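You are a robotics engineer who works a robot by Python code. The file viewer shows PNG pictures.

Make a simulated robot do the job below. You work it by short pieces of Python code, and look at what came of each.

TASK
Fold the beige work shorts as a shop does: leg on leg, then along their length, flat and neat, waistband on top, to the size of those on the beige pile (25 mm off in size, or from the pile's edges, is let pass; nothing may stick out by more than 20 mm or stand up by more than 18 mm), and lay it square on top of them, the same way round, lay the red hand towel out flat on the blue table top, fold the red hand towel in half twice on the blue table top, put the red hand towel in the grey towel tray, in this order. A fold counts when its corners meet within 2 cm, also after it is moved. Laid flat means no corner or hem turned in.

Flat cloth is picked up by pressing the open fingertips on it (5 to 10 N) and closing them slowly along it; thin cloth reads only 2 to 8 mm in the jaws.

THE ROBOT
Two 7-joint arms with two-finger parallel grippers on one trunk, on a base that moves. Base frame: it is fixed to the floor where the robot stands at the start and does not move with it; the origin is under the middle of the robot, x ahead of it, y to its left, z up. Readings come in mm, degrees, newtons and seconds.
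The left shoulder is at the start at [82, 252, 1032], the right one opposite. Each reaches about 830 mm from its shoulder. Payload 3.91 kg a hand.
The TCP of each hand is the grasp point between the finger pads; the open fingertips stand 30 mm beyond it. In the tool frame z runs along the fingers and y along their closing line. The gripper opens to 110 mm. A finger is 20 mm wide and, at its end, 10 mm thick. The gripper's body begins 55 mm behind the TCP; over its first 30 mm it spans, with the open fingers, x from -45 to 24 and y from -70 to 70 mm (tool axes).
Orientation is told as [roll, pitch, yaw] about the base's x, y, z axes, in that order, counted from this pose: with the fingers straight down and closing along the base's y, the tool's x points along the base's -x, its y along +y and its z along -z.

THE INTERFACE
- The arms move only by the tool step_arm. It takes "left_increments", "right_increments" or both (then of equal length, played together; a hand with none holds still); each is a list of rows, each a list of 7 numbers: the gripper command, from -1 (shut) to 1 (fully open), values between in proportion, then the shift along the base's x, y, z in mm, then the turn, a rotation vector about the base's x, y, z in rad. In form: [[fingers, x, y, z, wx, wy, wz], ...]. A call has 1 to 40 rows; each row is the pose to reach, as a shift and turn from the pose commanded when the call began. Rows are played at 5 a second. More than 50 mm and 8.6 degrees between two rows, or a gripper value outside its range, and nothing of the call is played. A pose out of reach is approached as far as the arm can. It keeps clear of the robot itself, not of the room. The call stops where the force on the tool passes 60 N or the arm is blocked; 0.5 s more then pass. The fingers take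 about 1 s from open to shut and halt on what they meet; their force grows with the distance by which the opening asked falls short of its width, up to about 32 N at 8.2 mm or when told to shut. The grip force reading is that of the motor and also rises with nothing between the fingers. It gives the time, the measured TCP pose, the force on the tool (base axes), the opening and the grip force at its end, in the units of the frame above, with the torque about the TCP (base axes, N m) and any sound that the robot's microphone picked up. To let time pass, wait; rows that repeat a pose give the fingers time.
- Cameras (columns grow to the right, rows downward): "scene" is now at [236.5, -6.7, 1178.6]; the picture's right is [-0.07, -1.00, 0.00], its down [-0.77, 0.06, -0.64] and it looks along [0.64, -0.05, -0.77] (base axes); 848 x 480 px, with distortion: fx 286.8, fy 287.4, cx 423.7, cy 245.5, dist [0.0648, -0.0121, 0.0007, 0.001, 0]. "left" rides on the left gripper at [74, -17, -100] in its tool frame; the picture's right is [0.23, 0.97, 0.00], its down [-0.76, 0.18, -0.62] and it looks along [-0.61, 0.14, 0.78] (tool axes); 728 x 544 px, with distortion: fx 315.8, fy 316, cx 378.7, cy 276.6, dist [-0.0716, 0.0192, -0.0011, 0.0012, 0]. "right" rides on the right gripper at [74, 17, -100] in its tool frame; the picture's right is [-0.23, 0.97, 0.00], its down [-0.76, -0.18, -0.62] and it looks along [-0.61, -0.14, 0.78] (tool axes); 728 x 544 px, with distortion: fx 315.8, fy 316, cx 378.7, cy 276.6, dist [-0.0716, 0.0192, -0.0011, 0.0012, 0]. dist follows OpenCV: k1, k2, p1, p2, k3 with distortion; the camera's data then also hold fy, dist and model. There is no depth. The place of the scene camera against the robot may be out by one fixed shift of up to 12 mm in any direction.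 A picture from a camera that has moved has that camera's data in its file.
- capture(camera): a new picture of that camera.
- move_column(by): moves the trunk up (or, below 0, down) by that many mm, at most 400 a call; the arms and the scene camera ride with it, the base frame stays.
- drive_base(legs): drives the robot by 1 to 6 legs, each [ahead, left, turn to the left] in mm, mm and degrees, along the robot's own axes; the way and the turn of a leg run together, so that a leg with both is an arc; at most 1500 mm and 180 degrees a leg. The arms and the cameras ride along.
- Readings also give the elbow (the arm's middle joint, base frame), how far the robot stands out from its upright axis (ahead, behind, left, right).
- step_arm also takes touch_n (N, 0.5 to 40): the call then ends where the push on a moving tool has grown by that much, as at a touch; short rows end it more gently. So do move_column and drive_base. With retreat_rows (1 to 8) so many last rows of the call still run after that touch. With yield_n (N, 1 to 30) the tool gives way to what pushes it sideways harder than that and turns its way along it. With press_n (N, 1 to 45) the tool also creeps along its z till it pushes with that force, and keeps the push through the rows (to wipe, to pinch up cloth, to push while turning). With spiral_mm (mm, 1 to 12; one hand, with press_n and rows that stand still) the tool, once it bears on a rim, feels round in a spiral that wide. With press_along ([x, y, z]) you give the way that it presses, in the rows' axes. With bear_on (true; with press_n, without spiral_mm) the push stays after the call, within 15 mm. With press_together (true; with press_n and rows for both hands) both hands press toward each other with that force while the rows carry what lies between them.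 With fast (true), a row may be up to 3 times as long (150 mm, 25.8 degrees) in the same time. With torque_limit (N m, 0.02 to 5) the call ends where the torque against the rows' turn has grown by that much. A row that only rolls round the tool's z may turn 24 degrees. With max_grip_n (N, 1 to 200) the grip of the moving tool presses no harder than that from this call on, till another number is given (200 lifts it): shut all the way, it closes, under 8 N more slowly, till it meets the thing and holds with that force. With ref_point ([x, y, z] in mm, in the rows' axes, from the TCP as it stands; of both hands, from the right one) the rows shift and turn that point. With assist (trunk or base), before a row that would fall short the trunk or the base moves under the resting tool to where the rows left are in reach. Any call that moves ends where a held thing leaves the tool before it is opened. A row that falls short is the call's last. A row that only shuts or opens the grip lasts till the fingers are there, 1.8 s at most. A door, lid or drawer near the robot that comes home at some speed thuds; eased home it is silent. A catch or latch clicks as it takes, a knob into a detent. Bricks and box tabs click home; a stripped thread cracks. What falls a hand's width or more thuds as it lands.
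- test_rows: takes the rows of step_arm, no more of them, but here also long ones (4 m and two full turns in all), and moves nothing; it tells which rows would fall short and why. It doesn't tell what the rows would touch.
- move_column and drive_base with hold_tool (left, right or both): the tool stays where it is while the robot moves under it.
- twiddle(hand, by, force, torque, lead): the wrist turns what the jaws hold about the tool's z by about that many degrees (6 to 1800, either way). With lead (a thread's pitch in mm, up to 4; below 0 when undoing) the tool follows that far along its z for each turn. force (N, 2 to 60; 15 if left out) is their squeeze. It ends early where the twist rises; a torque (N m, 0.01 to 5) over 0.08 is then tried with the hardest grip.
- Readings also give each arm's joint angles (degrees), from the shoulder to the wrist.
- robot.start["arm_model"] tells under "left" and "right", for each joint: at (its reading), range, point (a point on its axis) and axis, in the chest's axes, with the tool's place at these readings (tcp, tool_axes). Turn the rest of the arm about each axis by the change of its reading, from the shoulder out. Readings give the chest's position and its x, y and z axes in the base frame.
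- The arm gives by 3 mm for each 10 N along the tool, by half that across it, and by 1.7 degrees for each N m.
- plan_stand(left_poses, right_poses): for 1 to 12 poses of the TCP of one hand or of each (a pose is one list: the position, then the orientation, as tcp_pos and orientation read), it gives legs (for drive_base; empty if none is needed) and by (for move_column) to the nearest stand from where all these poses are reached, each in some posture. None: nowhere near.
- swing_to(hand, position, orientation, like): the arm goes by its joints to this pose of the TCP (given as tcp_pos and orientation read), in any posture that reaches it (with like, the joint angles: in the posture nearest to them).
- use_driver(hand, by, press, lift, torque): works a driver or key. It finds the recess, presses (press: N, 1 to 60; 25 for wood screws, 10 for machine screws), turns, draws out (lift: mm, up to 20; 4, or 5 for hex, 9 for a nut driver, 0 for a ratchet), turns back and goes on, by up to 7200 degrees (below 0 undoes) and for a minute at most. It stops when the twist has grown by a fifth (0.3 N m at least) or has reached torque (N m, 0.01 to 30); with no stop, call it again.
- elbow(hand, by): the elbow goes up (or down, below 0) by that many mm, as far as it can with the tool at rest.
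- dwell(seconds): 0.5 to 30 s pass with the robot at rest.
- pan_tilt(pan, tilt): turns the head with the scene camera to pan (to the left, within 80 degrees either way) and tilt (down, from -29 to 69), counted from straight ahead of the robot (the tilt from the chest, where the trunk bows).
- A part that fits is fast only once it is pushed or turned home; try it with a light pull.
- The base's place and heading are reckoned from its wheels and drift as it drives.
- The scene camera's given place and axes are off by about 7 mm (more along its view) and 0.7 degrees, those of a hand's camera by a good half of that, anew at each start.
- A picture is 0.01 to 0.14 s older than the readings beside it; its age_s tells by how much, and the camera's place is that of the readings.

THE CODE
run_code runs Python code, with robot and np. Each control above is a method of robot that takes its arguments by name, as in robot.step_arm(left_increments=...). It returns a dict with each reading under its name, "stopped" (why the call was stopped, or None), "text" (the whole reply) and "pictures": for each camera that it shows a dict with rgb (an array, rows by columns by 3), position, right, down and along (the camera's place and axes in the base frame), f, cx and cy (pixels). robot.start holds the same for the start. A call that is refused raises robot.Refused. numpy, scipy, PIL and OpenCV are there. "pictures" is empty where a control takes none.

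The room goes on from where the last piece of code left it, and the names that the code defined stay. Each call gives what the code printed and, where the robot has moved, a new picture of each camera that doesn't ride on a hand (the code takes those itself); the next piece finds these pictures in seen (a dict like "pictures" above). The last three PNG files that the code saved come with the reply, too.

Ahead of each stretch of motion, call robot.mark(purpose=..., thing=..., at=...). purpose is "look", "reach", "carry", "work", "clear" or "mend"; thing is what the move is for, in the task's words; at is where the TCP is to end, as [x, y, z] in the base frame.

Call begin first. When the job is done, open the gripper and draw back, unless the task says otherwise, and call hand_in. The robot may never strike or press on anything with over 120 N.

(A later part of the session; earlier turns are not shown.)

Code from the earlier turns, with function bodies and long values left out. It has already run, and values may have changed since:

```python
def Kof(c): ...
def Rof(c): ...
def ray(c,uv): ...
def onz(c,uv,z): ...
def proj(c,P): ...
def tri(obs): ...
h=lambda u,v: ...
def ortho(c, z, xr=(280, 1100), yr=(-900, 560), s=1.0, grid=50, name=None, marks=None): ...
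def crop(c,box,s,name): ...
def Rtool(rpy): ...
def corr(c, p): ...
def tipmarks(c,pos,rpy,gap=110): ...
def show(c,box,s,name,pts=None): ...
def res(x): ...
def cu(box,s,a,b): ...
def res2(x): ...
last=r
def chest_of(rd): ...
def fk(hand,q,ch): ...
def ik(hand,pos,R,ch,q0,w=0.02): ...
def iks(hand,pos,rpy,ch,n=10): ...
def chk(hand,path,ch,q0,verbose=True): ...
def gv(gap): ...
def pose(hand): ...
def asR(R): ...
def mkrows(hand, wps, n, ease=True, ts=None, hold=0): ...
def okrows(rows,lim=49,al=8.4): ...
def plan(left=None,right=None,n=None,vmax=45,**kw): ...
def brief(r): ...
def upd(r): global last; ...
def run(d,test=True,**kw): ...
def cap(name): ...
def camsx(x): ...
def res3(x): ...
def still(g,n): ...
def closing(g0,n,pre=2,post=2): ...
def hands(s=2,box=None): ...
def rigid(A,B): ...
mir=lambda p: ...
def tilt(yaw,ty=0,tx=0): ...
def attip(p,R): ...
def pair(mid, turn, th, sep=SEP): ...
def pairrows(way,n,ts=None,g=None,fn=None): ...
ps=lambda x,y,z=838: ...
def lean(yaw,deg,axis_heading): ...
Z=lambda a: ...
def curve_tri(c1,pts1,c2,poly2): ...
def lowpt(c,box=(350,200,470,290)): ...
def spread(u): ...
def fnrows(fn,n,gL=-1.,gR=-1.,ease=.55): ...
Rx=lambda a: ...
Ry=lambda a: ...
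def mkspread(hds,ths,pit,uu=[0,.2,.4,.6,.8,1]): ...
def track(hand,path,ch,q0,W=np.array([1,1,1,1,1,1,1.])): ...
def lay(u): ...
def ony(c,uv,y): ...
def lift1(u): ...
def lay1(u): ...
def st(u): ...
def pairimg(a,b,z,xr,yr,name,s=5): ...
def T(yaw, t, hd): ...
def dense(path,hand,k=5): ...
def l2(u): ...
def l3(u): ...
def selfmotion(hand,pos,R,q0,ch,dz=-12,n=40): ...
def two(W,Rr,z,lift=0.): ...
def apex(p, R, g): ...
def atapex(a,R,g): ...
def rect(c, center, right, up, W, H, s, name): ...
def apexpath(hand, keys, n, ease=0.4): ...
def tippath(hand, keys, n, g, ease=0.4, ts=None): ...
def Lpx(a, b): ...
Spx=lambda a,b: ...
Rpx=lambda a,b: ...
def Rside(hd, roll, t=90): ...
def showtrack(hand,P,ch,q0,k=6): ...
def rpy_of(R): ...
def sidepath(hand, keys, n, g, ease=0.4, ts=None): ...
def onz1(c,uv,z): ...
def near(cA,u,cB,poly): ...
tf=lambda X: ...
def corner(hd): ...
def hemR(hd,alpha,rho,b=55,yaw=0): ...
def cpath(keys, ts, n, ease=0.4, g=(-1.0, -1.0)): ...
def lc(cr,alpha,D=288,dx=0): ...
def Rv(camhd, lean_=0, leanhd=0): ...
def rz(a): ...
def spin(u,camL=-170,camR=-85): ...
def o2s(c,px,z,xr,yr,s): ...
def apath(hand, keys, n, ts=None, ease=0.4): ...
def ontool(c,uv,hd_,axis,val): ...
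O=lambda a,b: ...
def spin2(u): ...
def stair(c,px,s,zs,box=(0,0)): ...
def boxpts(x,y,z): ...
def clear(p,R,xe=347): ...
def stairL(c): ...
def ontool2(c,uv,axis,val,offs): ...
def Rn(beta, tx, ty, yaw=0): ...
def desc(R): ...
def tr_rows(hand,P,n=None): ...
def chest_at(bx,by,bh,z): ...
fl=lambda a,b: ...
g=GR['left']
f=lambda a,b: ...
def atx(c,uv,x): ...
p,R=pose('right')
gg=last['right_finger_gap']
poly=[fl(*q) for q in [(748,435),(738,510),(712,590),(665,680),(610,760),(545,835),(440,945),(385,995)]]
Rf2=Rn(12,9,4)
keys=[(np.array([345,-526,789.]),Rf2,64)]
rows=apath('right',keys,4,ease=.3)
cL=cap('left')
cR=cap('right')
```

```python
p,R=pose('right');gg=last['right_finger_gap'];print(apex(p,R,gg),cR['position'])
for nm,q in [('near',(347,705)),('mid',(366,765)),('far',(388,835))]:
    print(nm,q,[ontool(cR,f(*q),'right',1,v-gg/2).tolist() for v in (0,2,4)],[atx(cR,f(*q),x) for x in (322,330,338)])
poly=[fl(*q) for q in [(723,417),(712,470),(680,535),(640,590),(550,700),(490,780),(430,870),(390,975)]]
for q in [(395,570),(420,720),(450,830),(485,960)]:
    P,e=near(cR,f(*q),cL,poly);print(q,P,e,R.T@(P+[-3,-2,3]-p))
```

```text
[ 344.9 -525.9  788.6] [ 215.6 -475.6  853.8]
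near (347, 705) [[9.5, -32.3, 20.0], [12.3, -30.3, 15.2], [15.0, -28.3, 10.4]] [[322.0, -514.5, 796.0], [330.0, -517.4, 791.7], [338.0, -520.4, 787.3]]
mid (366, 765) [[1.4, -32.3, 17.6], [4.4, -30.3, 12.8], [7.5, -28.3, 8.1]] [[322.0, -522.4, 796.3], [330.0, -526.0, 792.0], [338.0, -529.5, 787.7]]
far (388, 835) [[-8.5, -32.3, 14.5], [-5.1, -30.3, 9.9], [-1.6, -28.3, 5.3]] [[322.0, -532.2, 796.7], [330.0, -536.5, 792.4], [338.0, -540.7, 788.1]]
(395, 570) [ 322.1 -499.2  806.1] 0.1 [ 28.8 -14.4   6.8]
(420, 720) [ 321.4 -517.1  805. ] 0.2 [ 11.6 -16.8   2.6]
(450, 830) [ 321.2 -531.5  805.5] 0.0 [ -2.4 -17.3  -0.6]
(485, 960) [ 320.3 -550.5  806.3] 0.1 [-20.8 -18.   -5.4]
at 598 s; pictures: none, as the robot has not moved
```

```python
keys=[(np.array([338.5,-526,797.]),Rf2,56),(np.array([334,-526,806.]),Rn(12,12,8),40)]
rows=apath('right',keys,5,ease=.3)
robot.mark(purpose='reach',thing='red hand towel',at=list(map(float,atapex(keys[-1][0],keys[-1][1],40))))
r=run({'right_increments':rows})
cL=cap('left');cR=cap('right')
show(cL,(450,0,728,380),3,'c1.png');show(cR,(200,30,500,380),3.3,'c2.png')
show(cR,(290,190,390,360),6.5,'c3.png')
```

```text
t 599.1 stopped None
  left [450.1, -515.7, 842.9] [-0.3, 0.1, 84.8] F [1.1, 0.2, 4.8] gap 52.9 gf 0.0 q [93, -13, -96, 49, -101, 78, -30]
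  right [310.2, -529.0, 832.1] [76.5, -5.3, -77.7] F [0.3, 0.2, 0.1] gap 39.8 gf 0.0 q [-10, 8, -23, 122, -41, -19, 122]
  > right joints allow a turn about the tool's z of: [0.0, -360.0]
at 599 s; pictures: scene, c1.png, c2.png, c3.png
```

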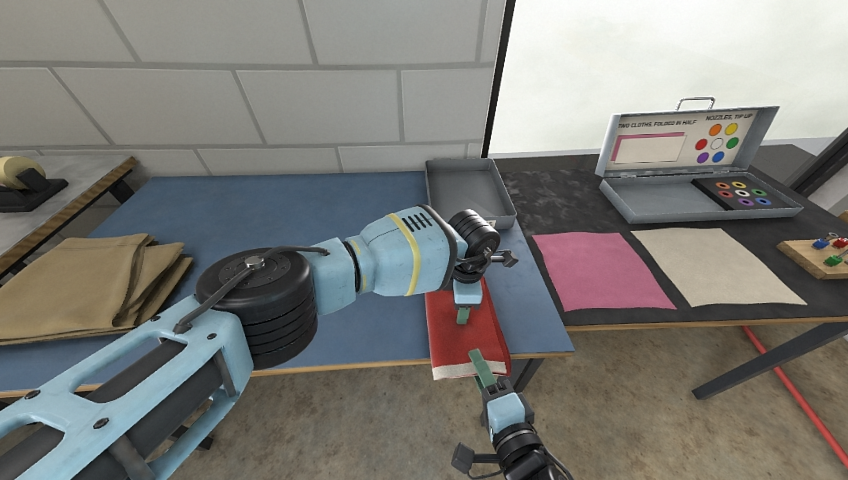

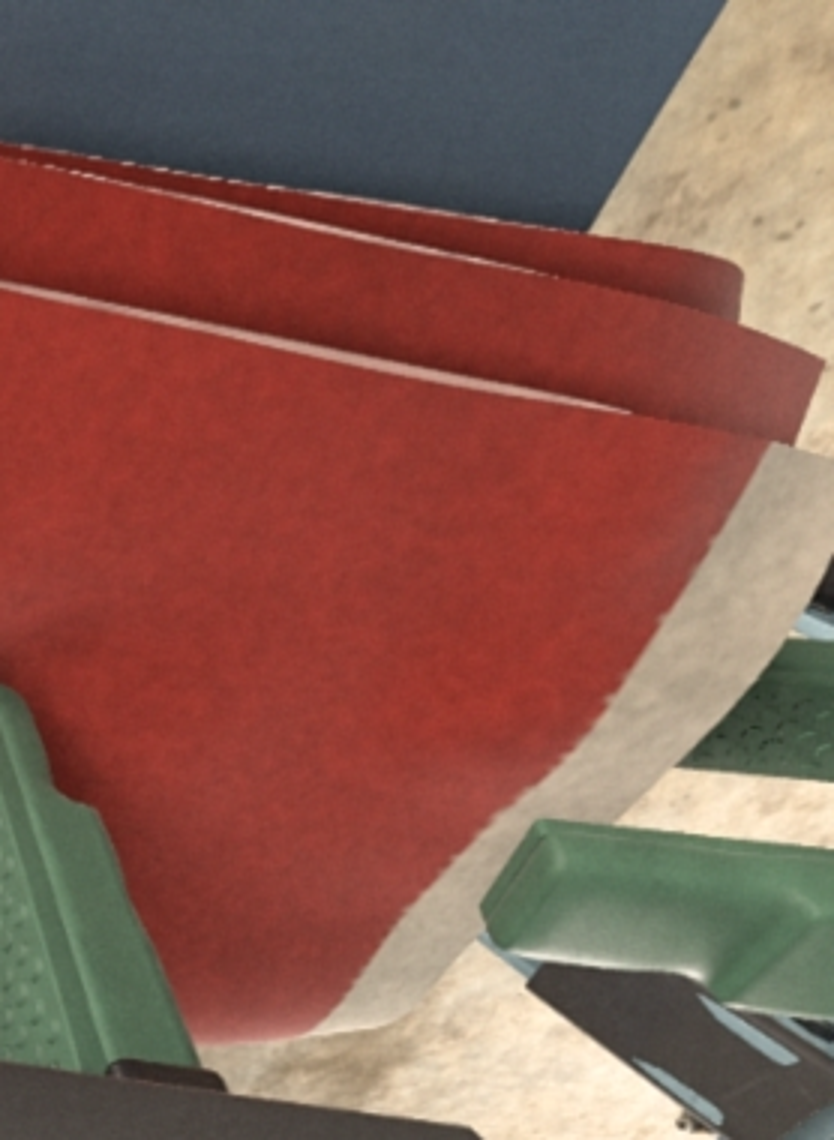

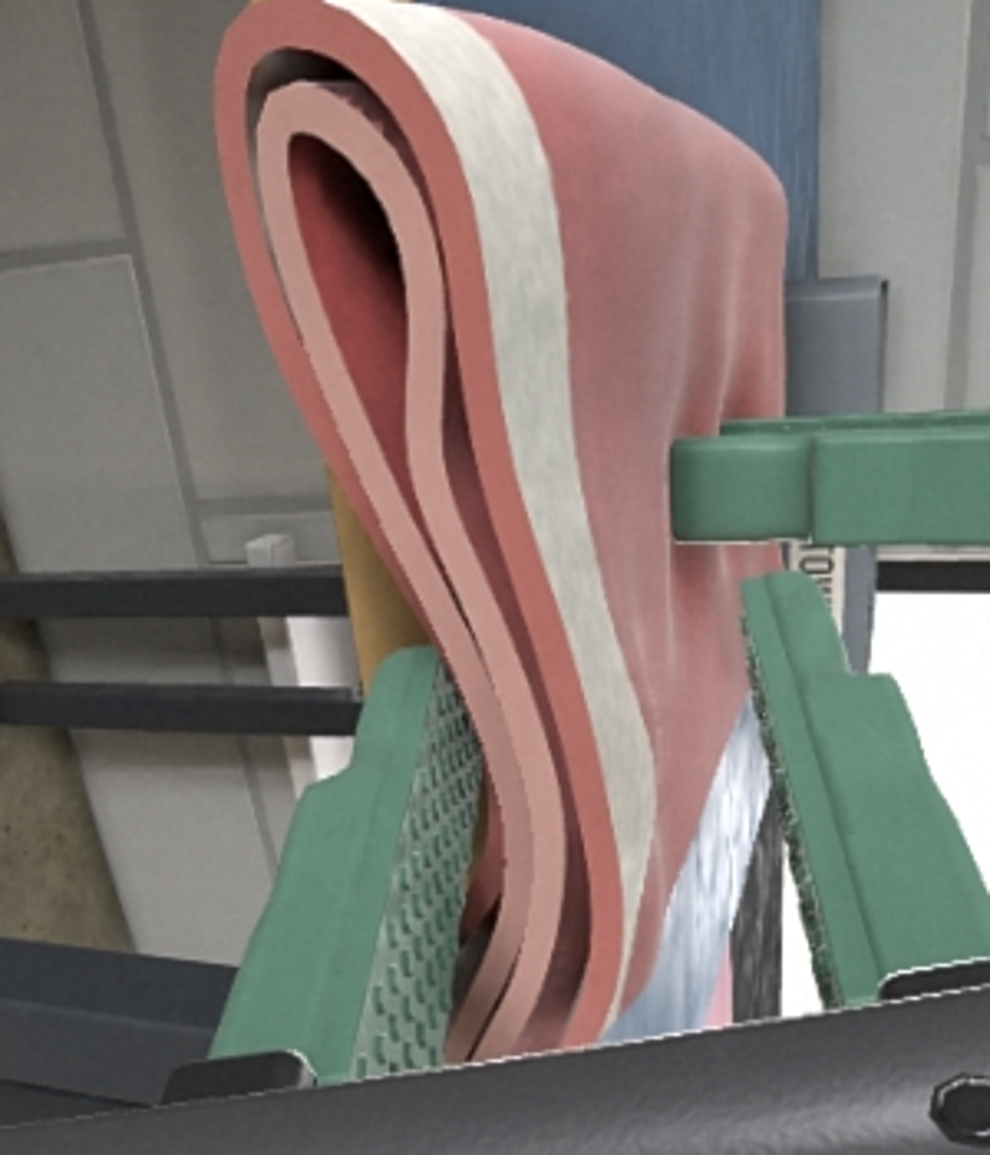

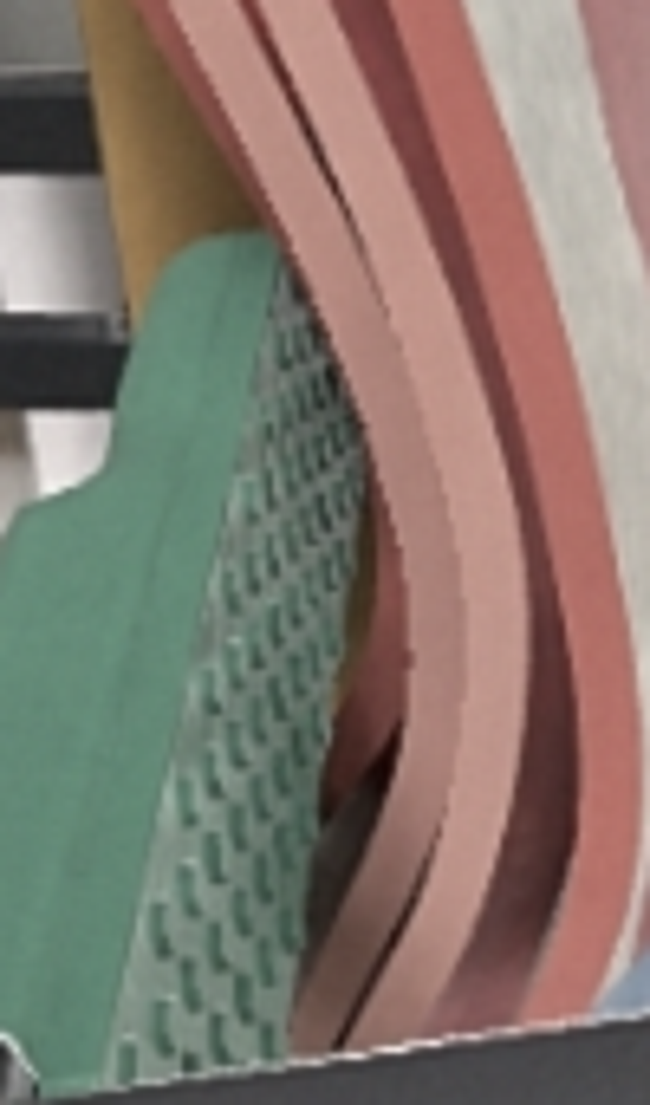

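```python
robot.mark(purpose='mend',thing='red hand towel',at=[465,-516,844])
rows=[[g,15*u,0,0,0,0,0] for u in (.15,.5,.85,1.)]
r=run({'left_increments':rows},press_n=4.5,bear_on=True)
Rf3=Rn(6,10,0)
keys=[(np.array([330,-526,795.]),Rf2,56),(np.array([333,-526,785.]),Rf3,70)]
rows=apath('right',keys,4,ease=.2)
robot.mark(purpose='mend',thing='red hand towel',at=list(map(float,atapex(keys[-1][0],Rf3,70))))
r=run({'right_increments':rows})
cL=cap('left');cR=cap('right')
show(cL,(450,0,728,380),3,'c1.png');show(cR,(200,30,500,380),3.3,'c2.png')
```

```text
t 600.4 stopped None
  left [463.5, -516.6, 843.2] [0.0, 0.0, 84.7] F [-2.6, 1.1, 4.5] gap 53.1 gf 0.1 q [93, -15, -95, 42, -100, 78, -34]
  right [309.7, -528.9, 832.2] [76.5, -5.3, -77.7] F [0.4, 0.2, 0.2] gap 39.8 gf 0.1 q [-10, 8, -23, 122, -41, -19, 122]
  > left joints allow a turn about the tool's z of: [130.0, -210.0]
t 603.1 stopped None
  left [463.6, -516.5, 843.3] [-0.1, 0.1, 84.7] F [-1.5, 0.4, 4.4] gap 53.1 gf 0.0 q [93, -15, -95, 43, -101, 77, -34]
  right [310.0, -529.5, 824.4] [80.0, 1.3, -83.7] F [0.2, 0.6, 0.6] gap 69.7 gf 0.0 q [-8, 11, -28, 118, -71, -24, 161]
  > right joints allow a turn about the tool's z of: [0.0, -360.0]
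at 603 s; pictures: scene, c1.png, c2.png
```

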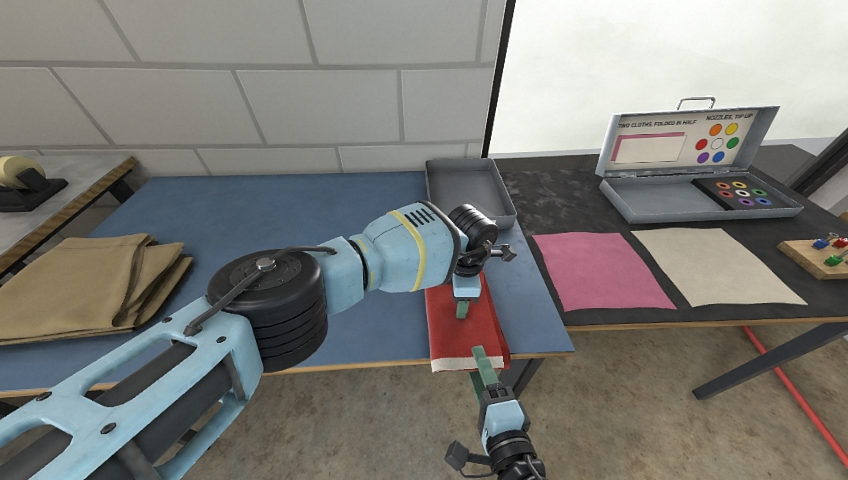

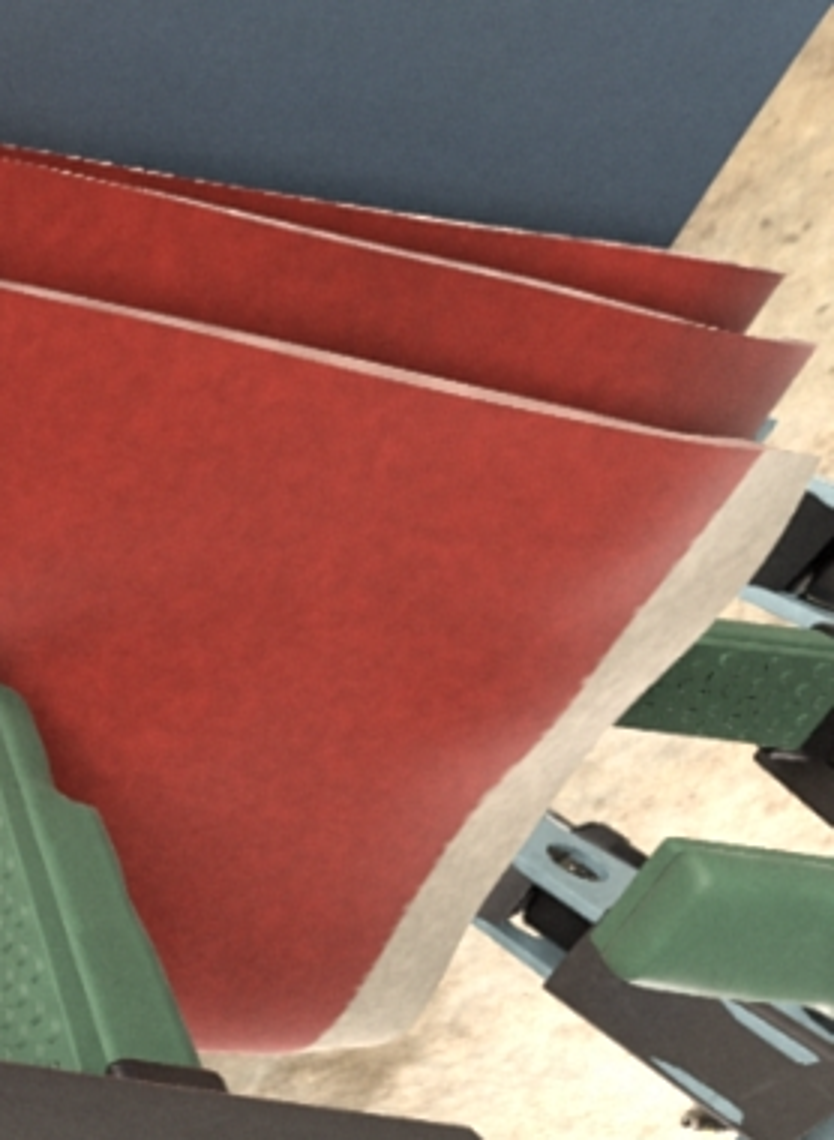

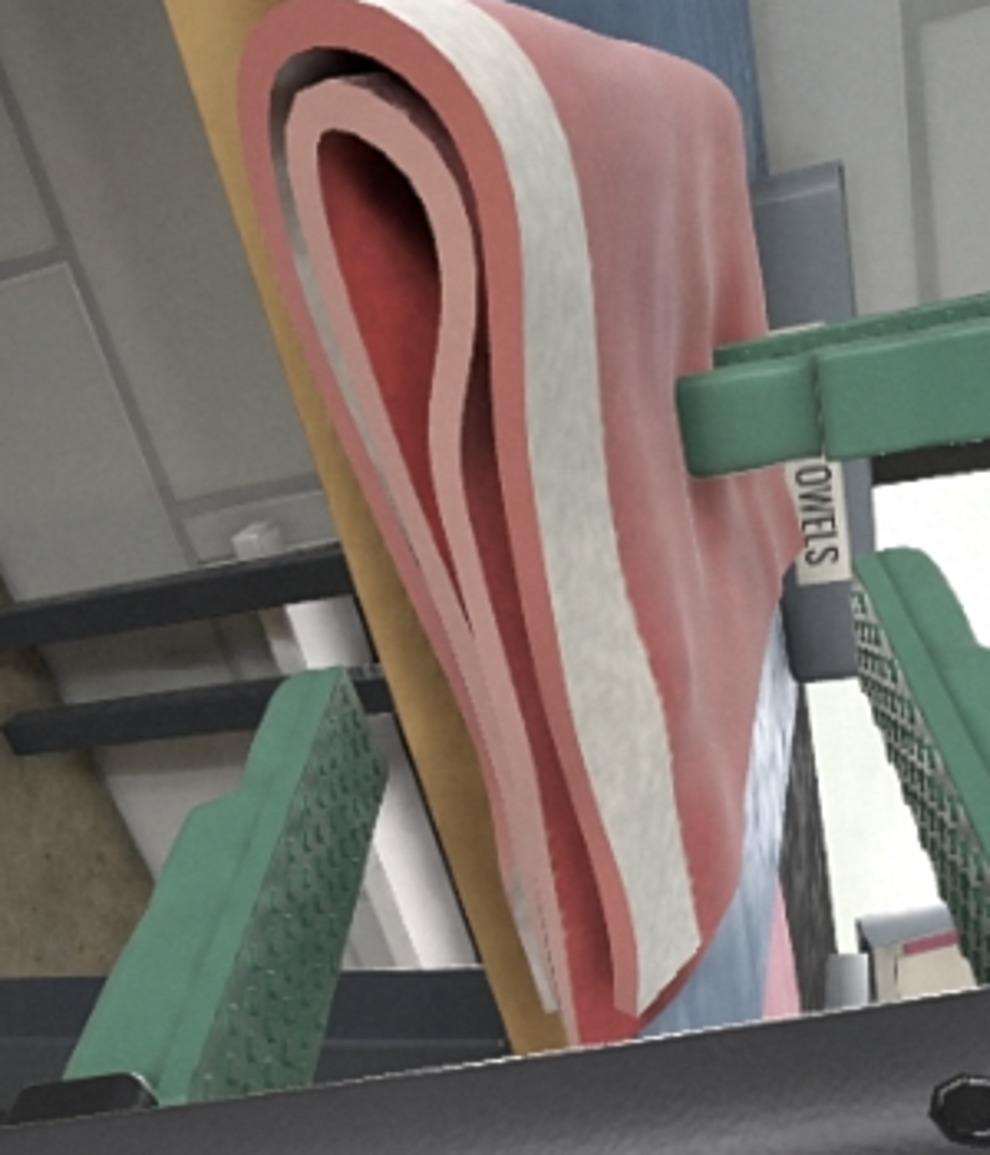

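```python
p,R=pose('right');gg=last['right_finger_gap'];print(apex(p,R,gg),cR['position'])
for nm,q in [('bw low',(390,555)),('bw low',(440,665)),('bw low',(482,785)),('wood bottom',(355,600)),('wood bottom',(440,850))]:
    print(nm,[atx(cR,f(*q),x) for x in ((328,333,338) if nm[0]=='b' else (346,350,354))])
Rf4=Rn(9,10,2)
rows=apath('right',[(np.array([341,-526,789.]),Rf4,66)],2,ease=0)
print(robot.test_rows(right_increments=rows)['text'][:200])
```

```text
[ 333.3 -526.   784.9] [ 211.2 -466.1  857.8]
bw low [[328.0, -500.5, 799.7], [333.0, -502.0, 797.3], [338.0, -503.5, 794.8]]
bw low [[328.0, -516.0, 801.5], [333.0, -518.2, 799.1], [338.0, -520.3, 796.7]]
bw low [[328.0, -534.8, 801.8], [333.0, -537.7, 799.4], [338.0, -540.7, 797.0]]
wood bottom [[346.0, -511.6, 782.9], [350.0, -512.9, 780.7], [354.0, -514.3, 778.5]]
wood bottom [[346.0, -557.4, 781.7], [350.0, -560.1, 779.4], [354.0, -562.8, 777.2]]
every row is in reach
at 603 s; pictures: scene
```

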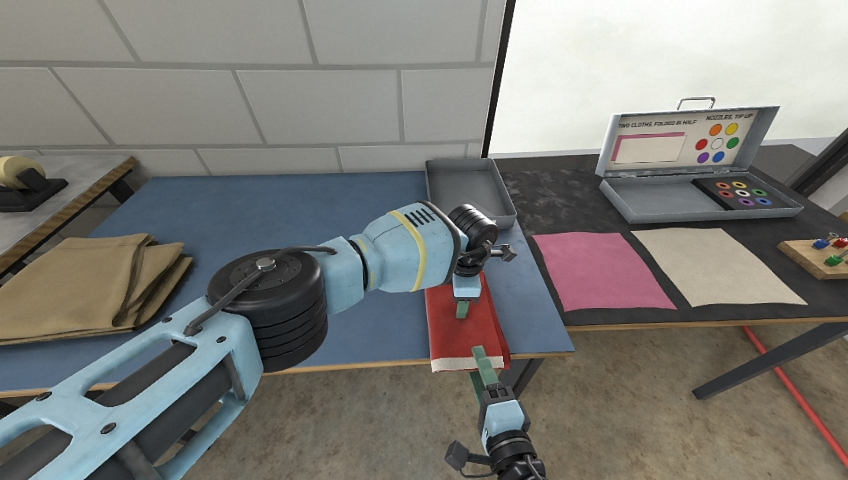

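```python
keys=[(np.array([342,-526,789.]),Rf4,66),(np.array([356,-526,789.]),Rf4,66)]
rows=apath('right',keys,9,ts=[2/9,1],ease=0)
robot.mark(purpose='reach',thing='red hand towel',at=list(map(float,atapex([349,-526,789],Rf4,66))))
r=run({'right_increments':rows},touch_n=2.0)
p,R=pose('right');gg=last['right_finger_gap'];print(apex(p,R,gg))
cR=cap('right');show(cR,(200,30,500,380),3.3,'c2.png')
```

```text
t 605.5 stopped stopped in row 9 (right hand): the force on the tool changed by as much as was asked; the commanded pose now lies on the row's line, as far along as the tool got
  left [463.5, -516.3, 843.3] [-0.1, 0.1, 84.7] F [-0.8, 0.4, 4.3] gap 53.1 gf 0.1 q [93, -15, -96, 43, -101, 77, -34]
  right [330.7, -529.2, 827.6] [79.6, -0.5, -81.4] F [0.2, 0.4, 0.2] gap 66.8 gf 0.1 q [-5, 11, -27, 117, -61, -22, 150]
  > right joints allow a turn about the tool's z of: [40.0, -360.0]
  > stopped in row 9 (right hand): the force on the tool changed by as much as was asked; the commanded pose now lies on the row's line, as far along as the tool got
[ 354.  -526.   789.3]
at 606 s; pictures: scene, c2.png
```

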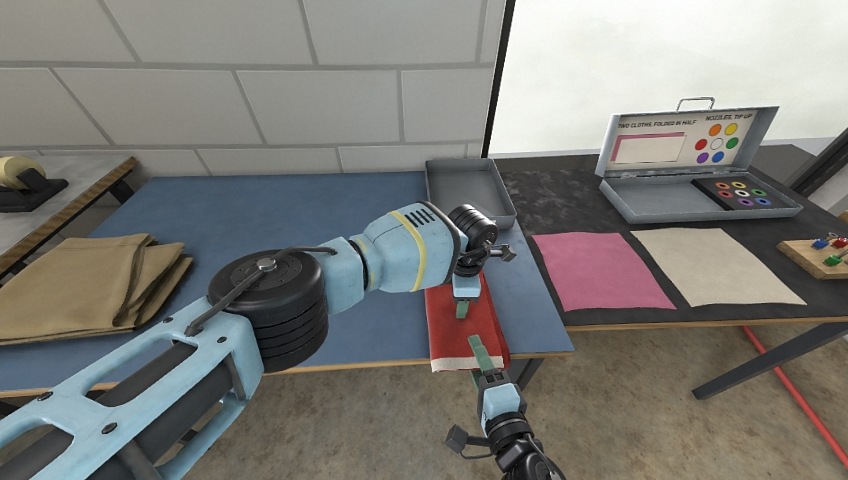

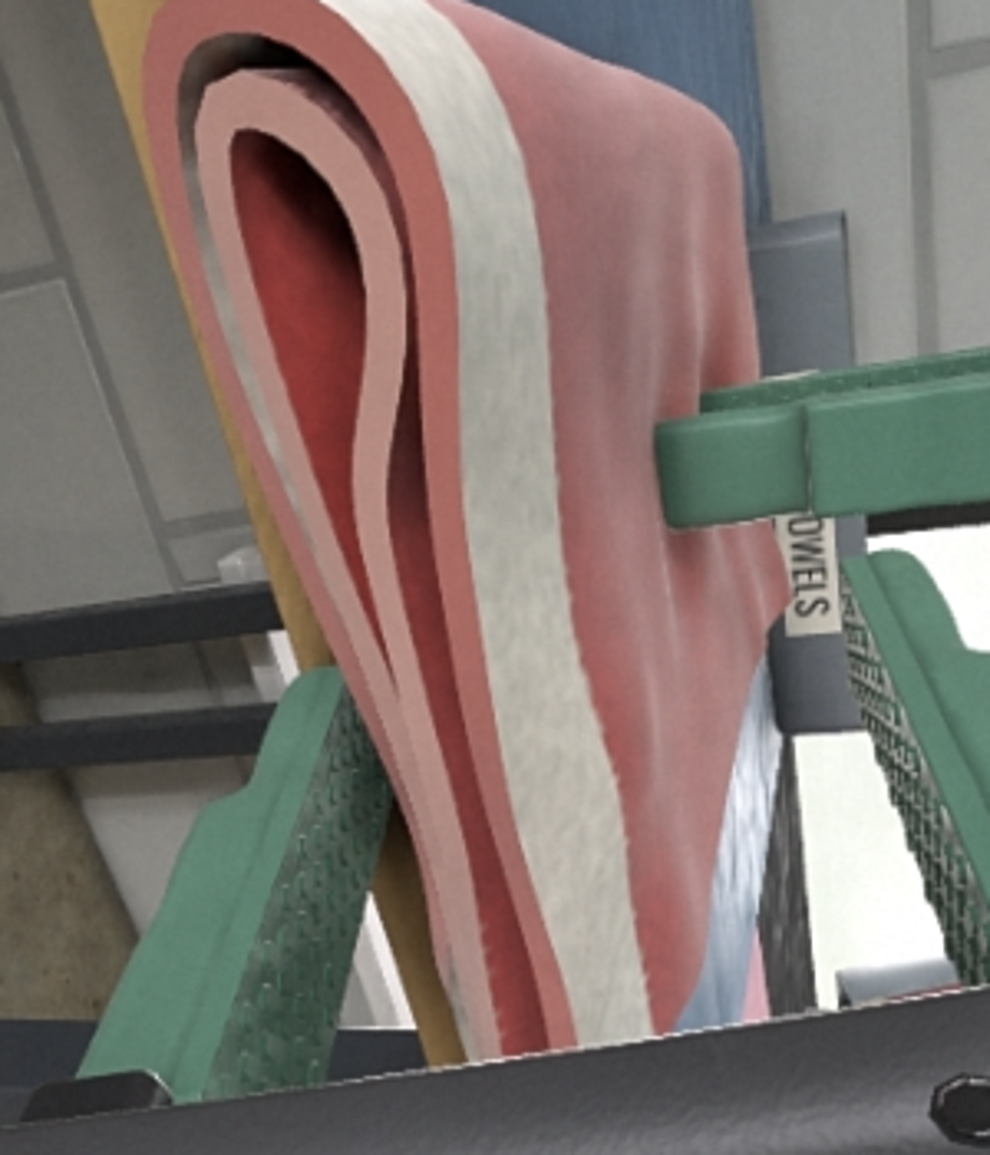

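```python
Rf5=Rn(10,13,6)
keys=[(np.array([352.7,-526,796.]),Rf4,56),(np.array([352,-526,803.]),Rf5,36)]
rows=apath('right',keys,4,ease=.2)
robot.mark(purpose='reach',thing='red hand towel',at=list(map(float,atapex(keys[-1][0],Rf5,36))))
r=run({'right_increments':rows})
p,R=pose('right');gg=last['right_finger_gap'];print(apex(p,R,gg))
cL=cap('left');cR=cap('right')
show(cL,(450,0,728,380),3,'c1.png');show(cR,(200,30,500,380),3.3,'c2.png')
show(cR,(290,190,390,360),6.5,'c3.png')
```

```text
t 606.8 stopped None
  left [463.5, -516.3, 843.3] [-0.1, 0.1, 84.7] F [-1.0, 0.0, 4.0] gap 53.1 gf 0.1 q [93, -15, -96, 43, -101, 77, -34]
  right [327.1, -529.4, 827.0] [76.2, -3.6, -79.3] F [0.5, 0.2, 0.3] gap 35.8 gf 0.1 q [-2, 17, -31, 120, -52, -28, 143]
  > right joints allow a turn about the tool's z of: [60.0, -360.0]
[ 351.8 -526.3  802.5]
at 607 s; pictures: scene, c1.png, c2.png, c3.png
```

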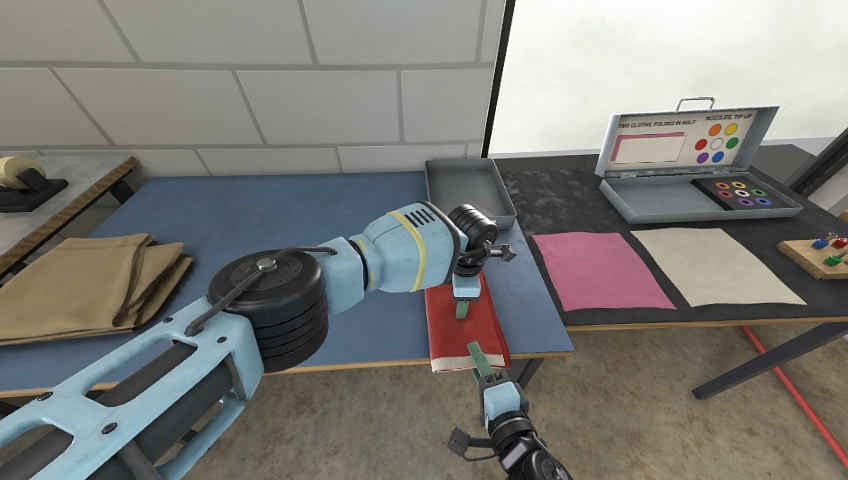

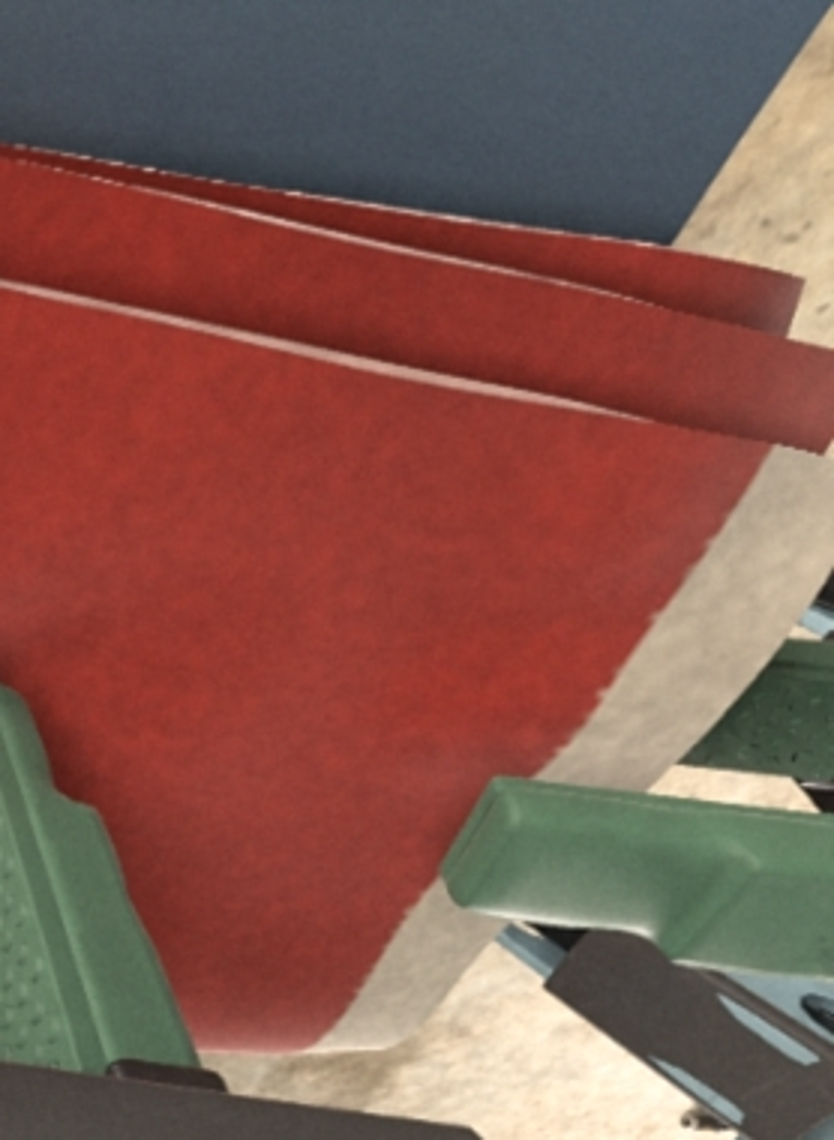

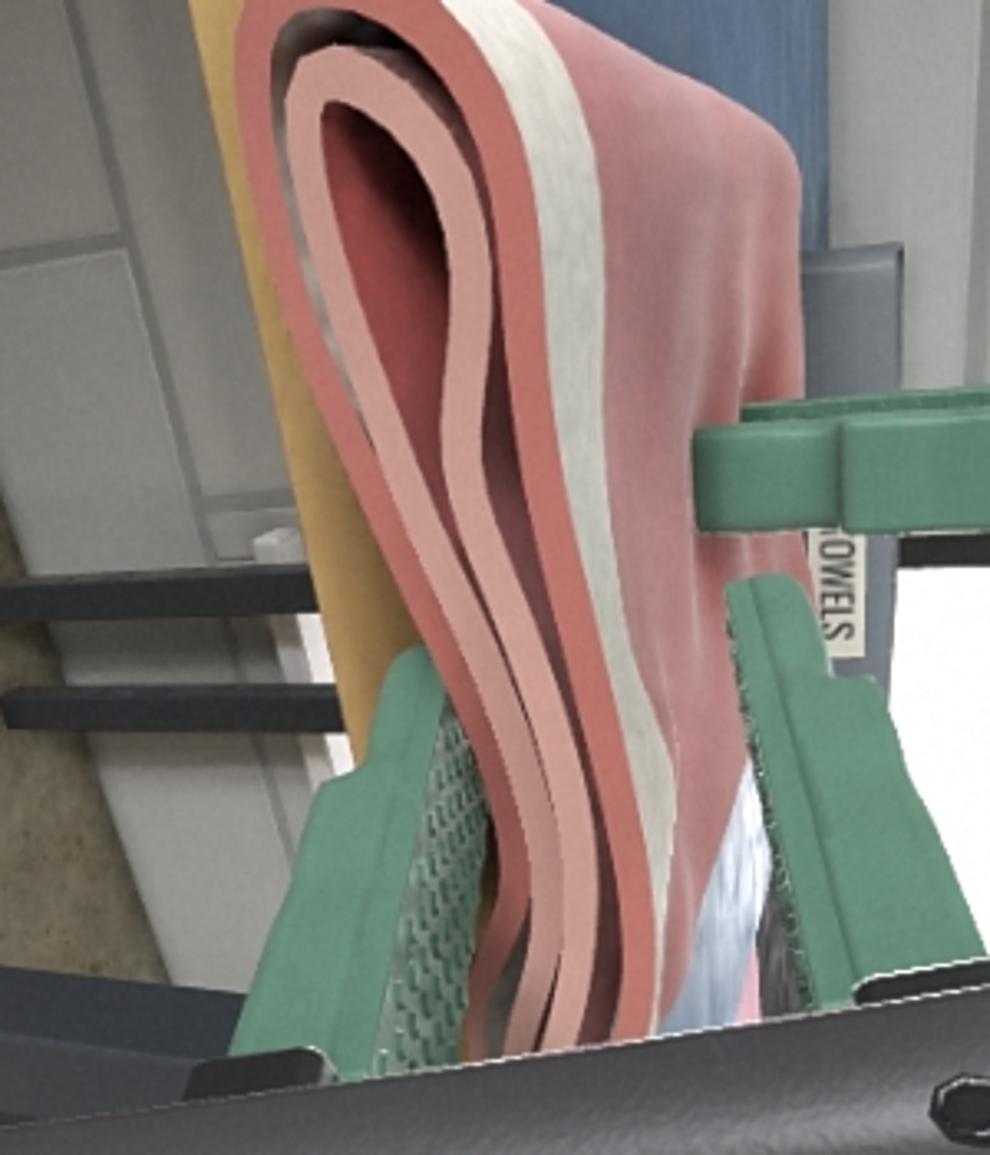

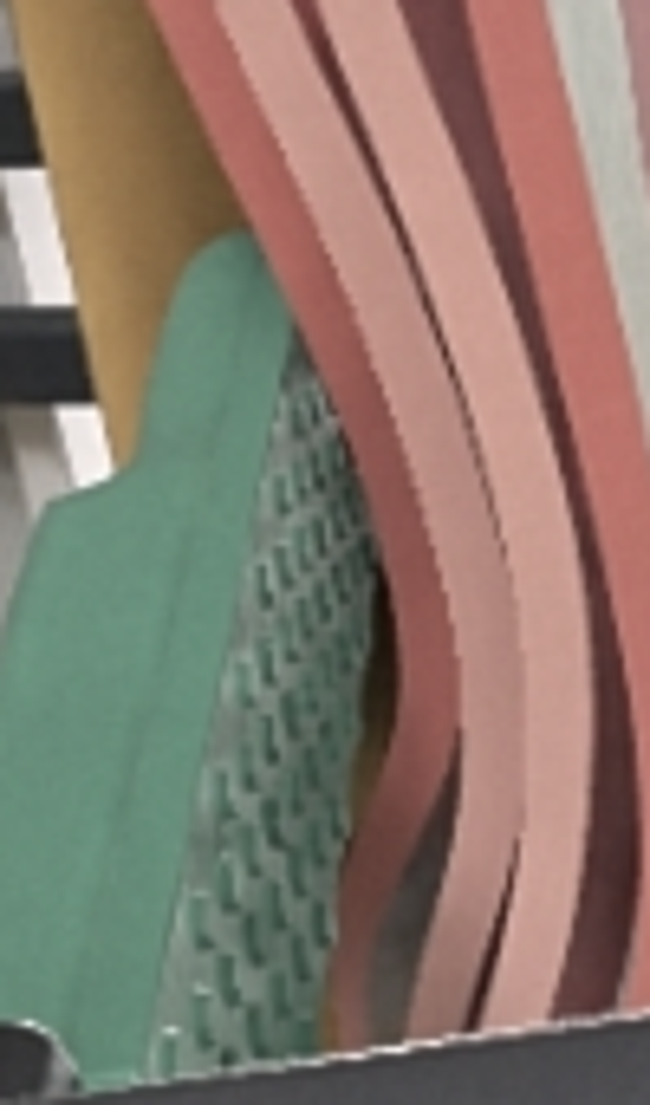

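```python
Rg2=Rn(12,22,24)
keys=[(np.array([352.5,-526,811.]),Rg2,32),(np.array([352.5,-526,812.]),Rg2,11)]
rows=apath('right',keys,8,ts=[.55,1],ease=.2)
lastrow=list(rows[-1]);lastrow[0]=-1.;rows+= [lastrow,lastrow]
print(okrows(rows))
robot.mark(purpose='reach',thing='red hand towel',at=list(map(float,atapex(keys[-1][0],Rg2,11))))
r=run({'right_increments':rows})
p,R=pose('right');gg=last['right_finger_gap'];print(apex(p,R,gg))
cL=cap('left');cR=cap('right')
show(cL,(450,0,728,380),3,'c1.png');show(cR,(200,30,500,380),3.3,'c2.png')
```

```text
True
t 610.0 stopped None
  left [463.4, -516.3, 843.2] [-0.1, 0.1, 84.8] F [-1.6, 0.3, 4.5] gap 53.3 gf 0.1 q [93, -15, -95, 43, -101, 78, -34]
  right [328.1, -526.8, 830.2] [63.1, -18.1, -73.6] F [2.6, 1.3, 2.2] gap 9.9 gf 32.0 q [7, 23, -40, 125, -36, -51, 120]
  > right joints allow a turn about the tool's z of: [70.0, -360.0]
[ 353.2 -525.2  813.1]
at 610 s; pictures: scene, c1.png, c2.png
```

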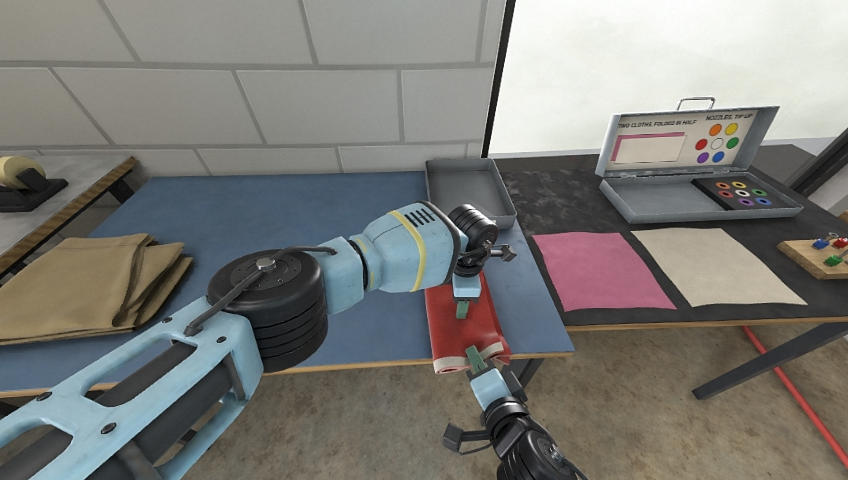

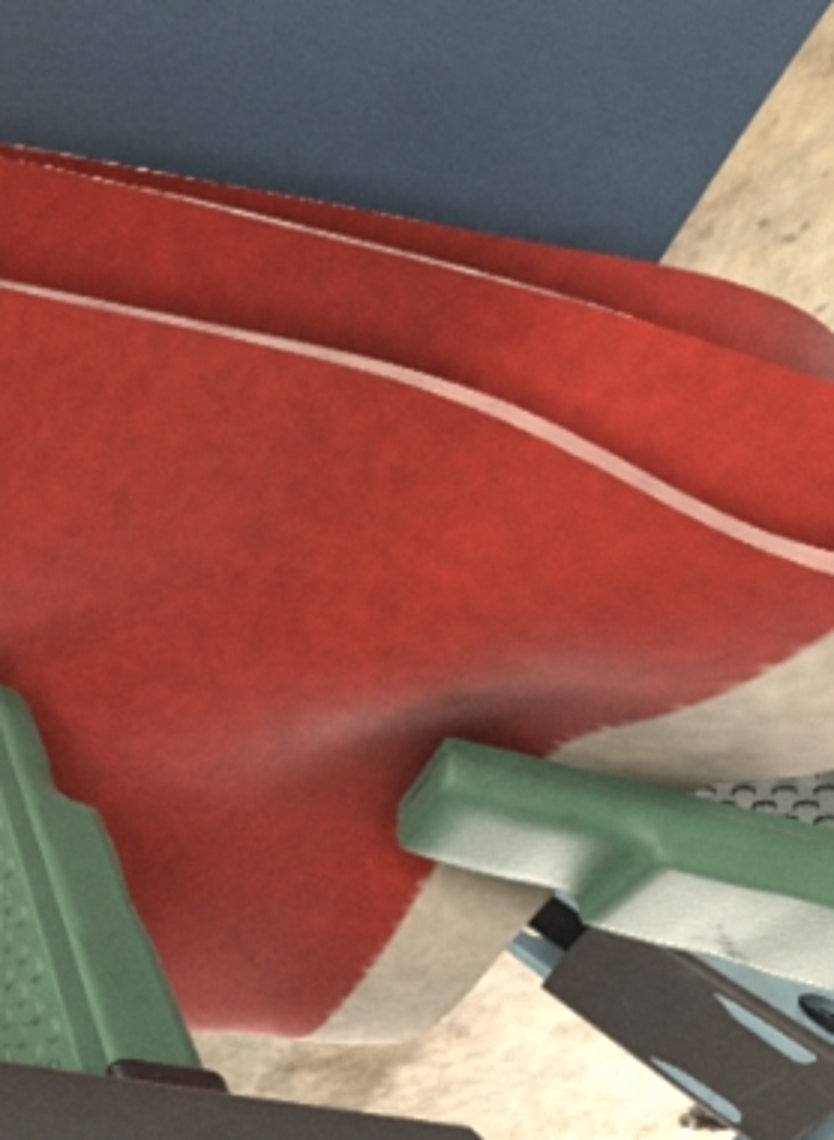

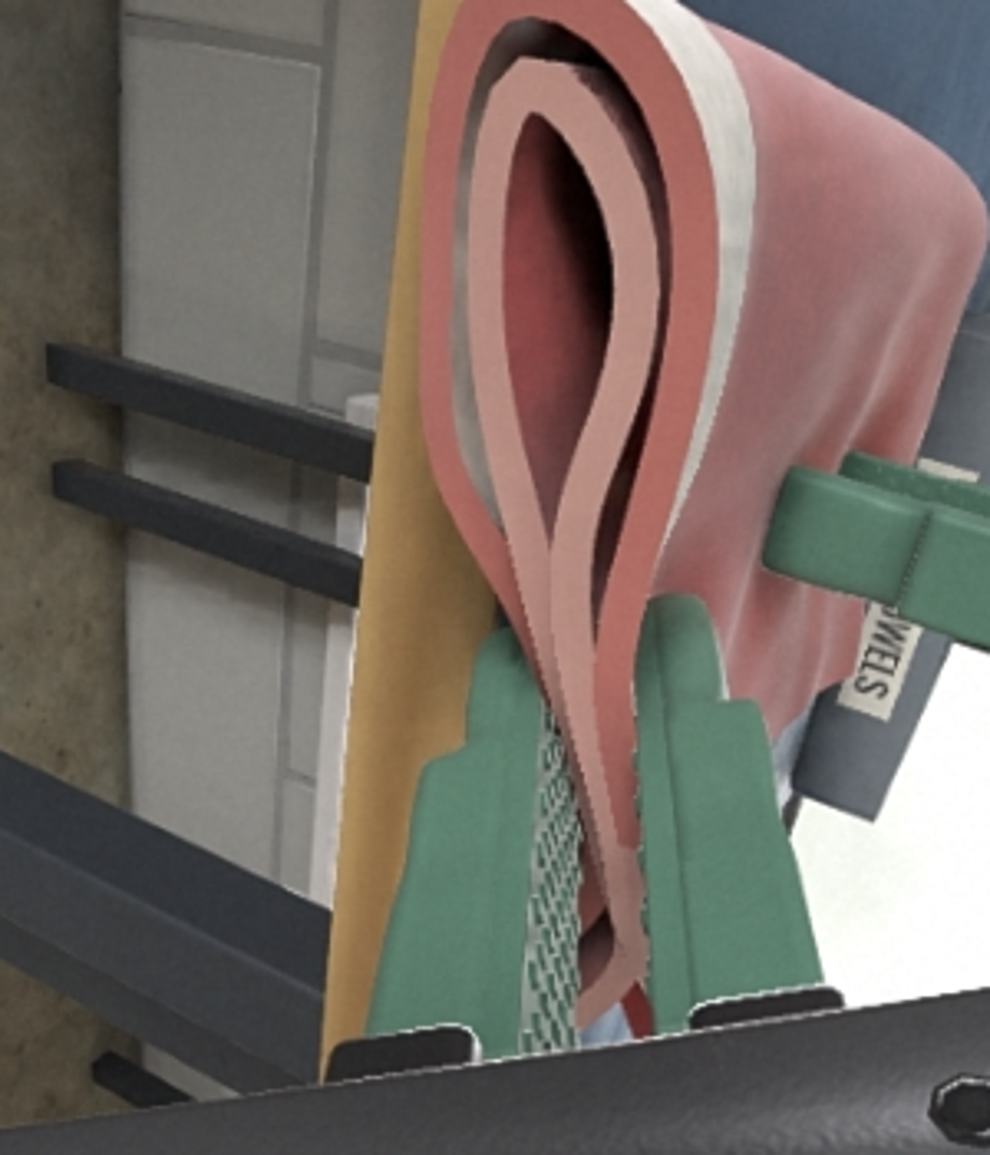

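```python
cS=cap('scene');show(cS,(420,310,530,400),9,'c1.png');show(cS,(410,145,530,240),9,'c2.png')
show(cR,(380,60,728,330),3.3,'c3.png')
print(cS['position'])
```

```text
[ 116.  -405.3 1363.5]
at 610 s; pictures: c1.png, c2.png, c3.png
```

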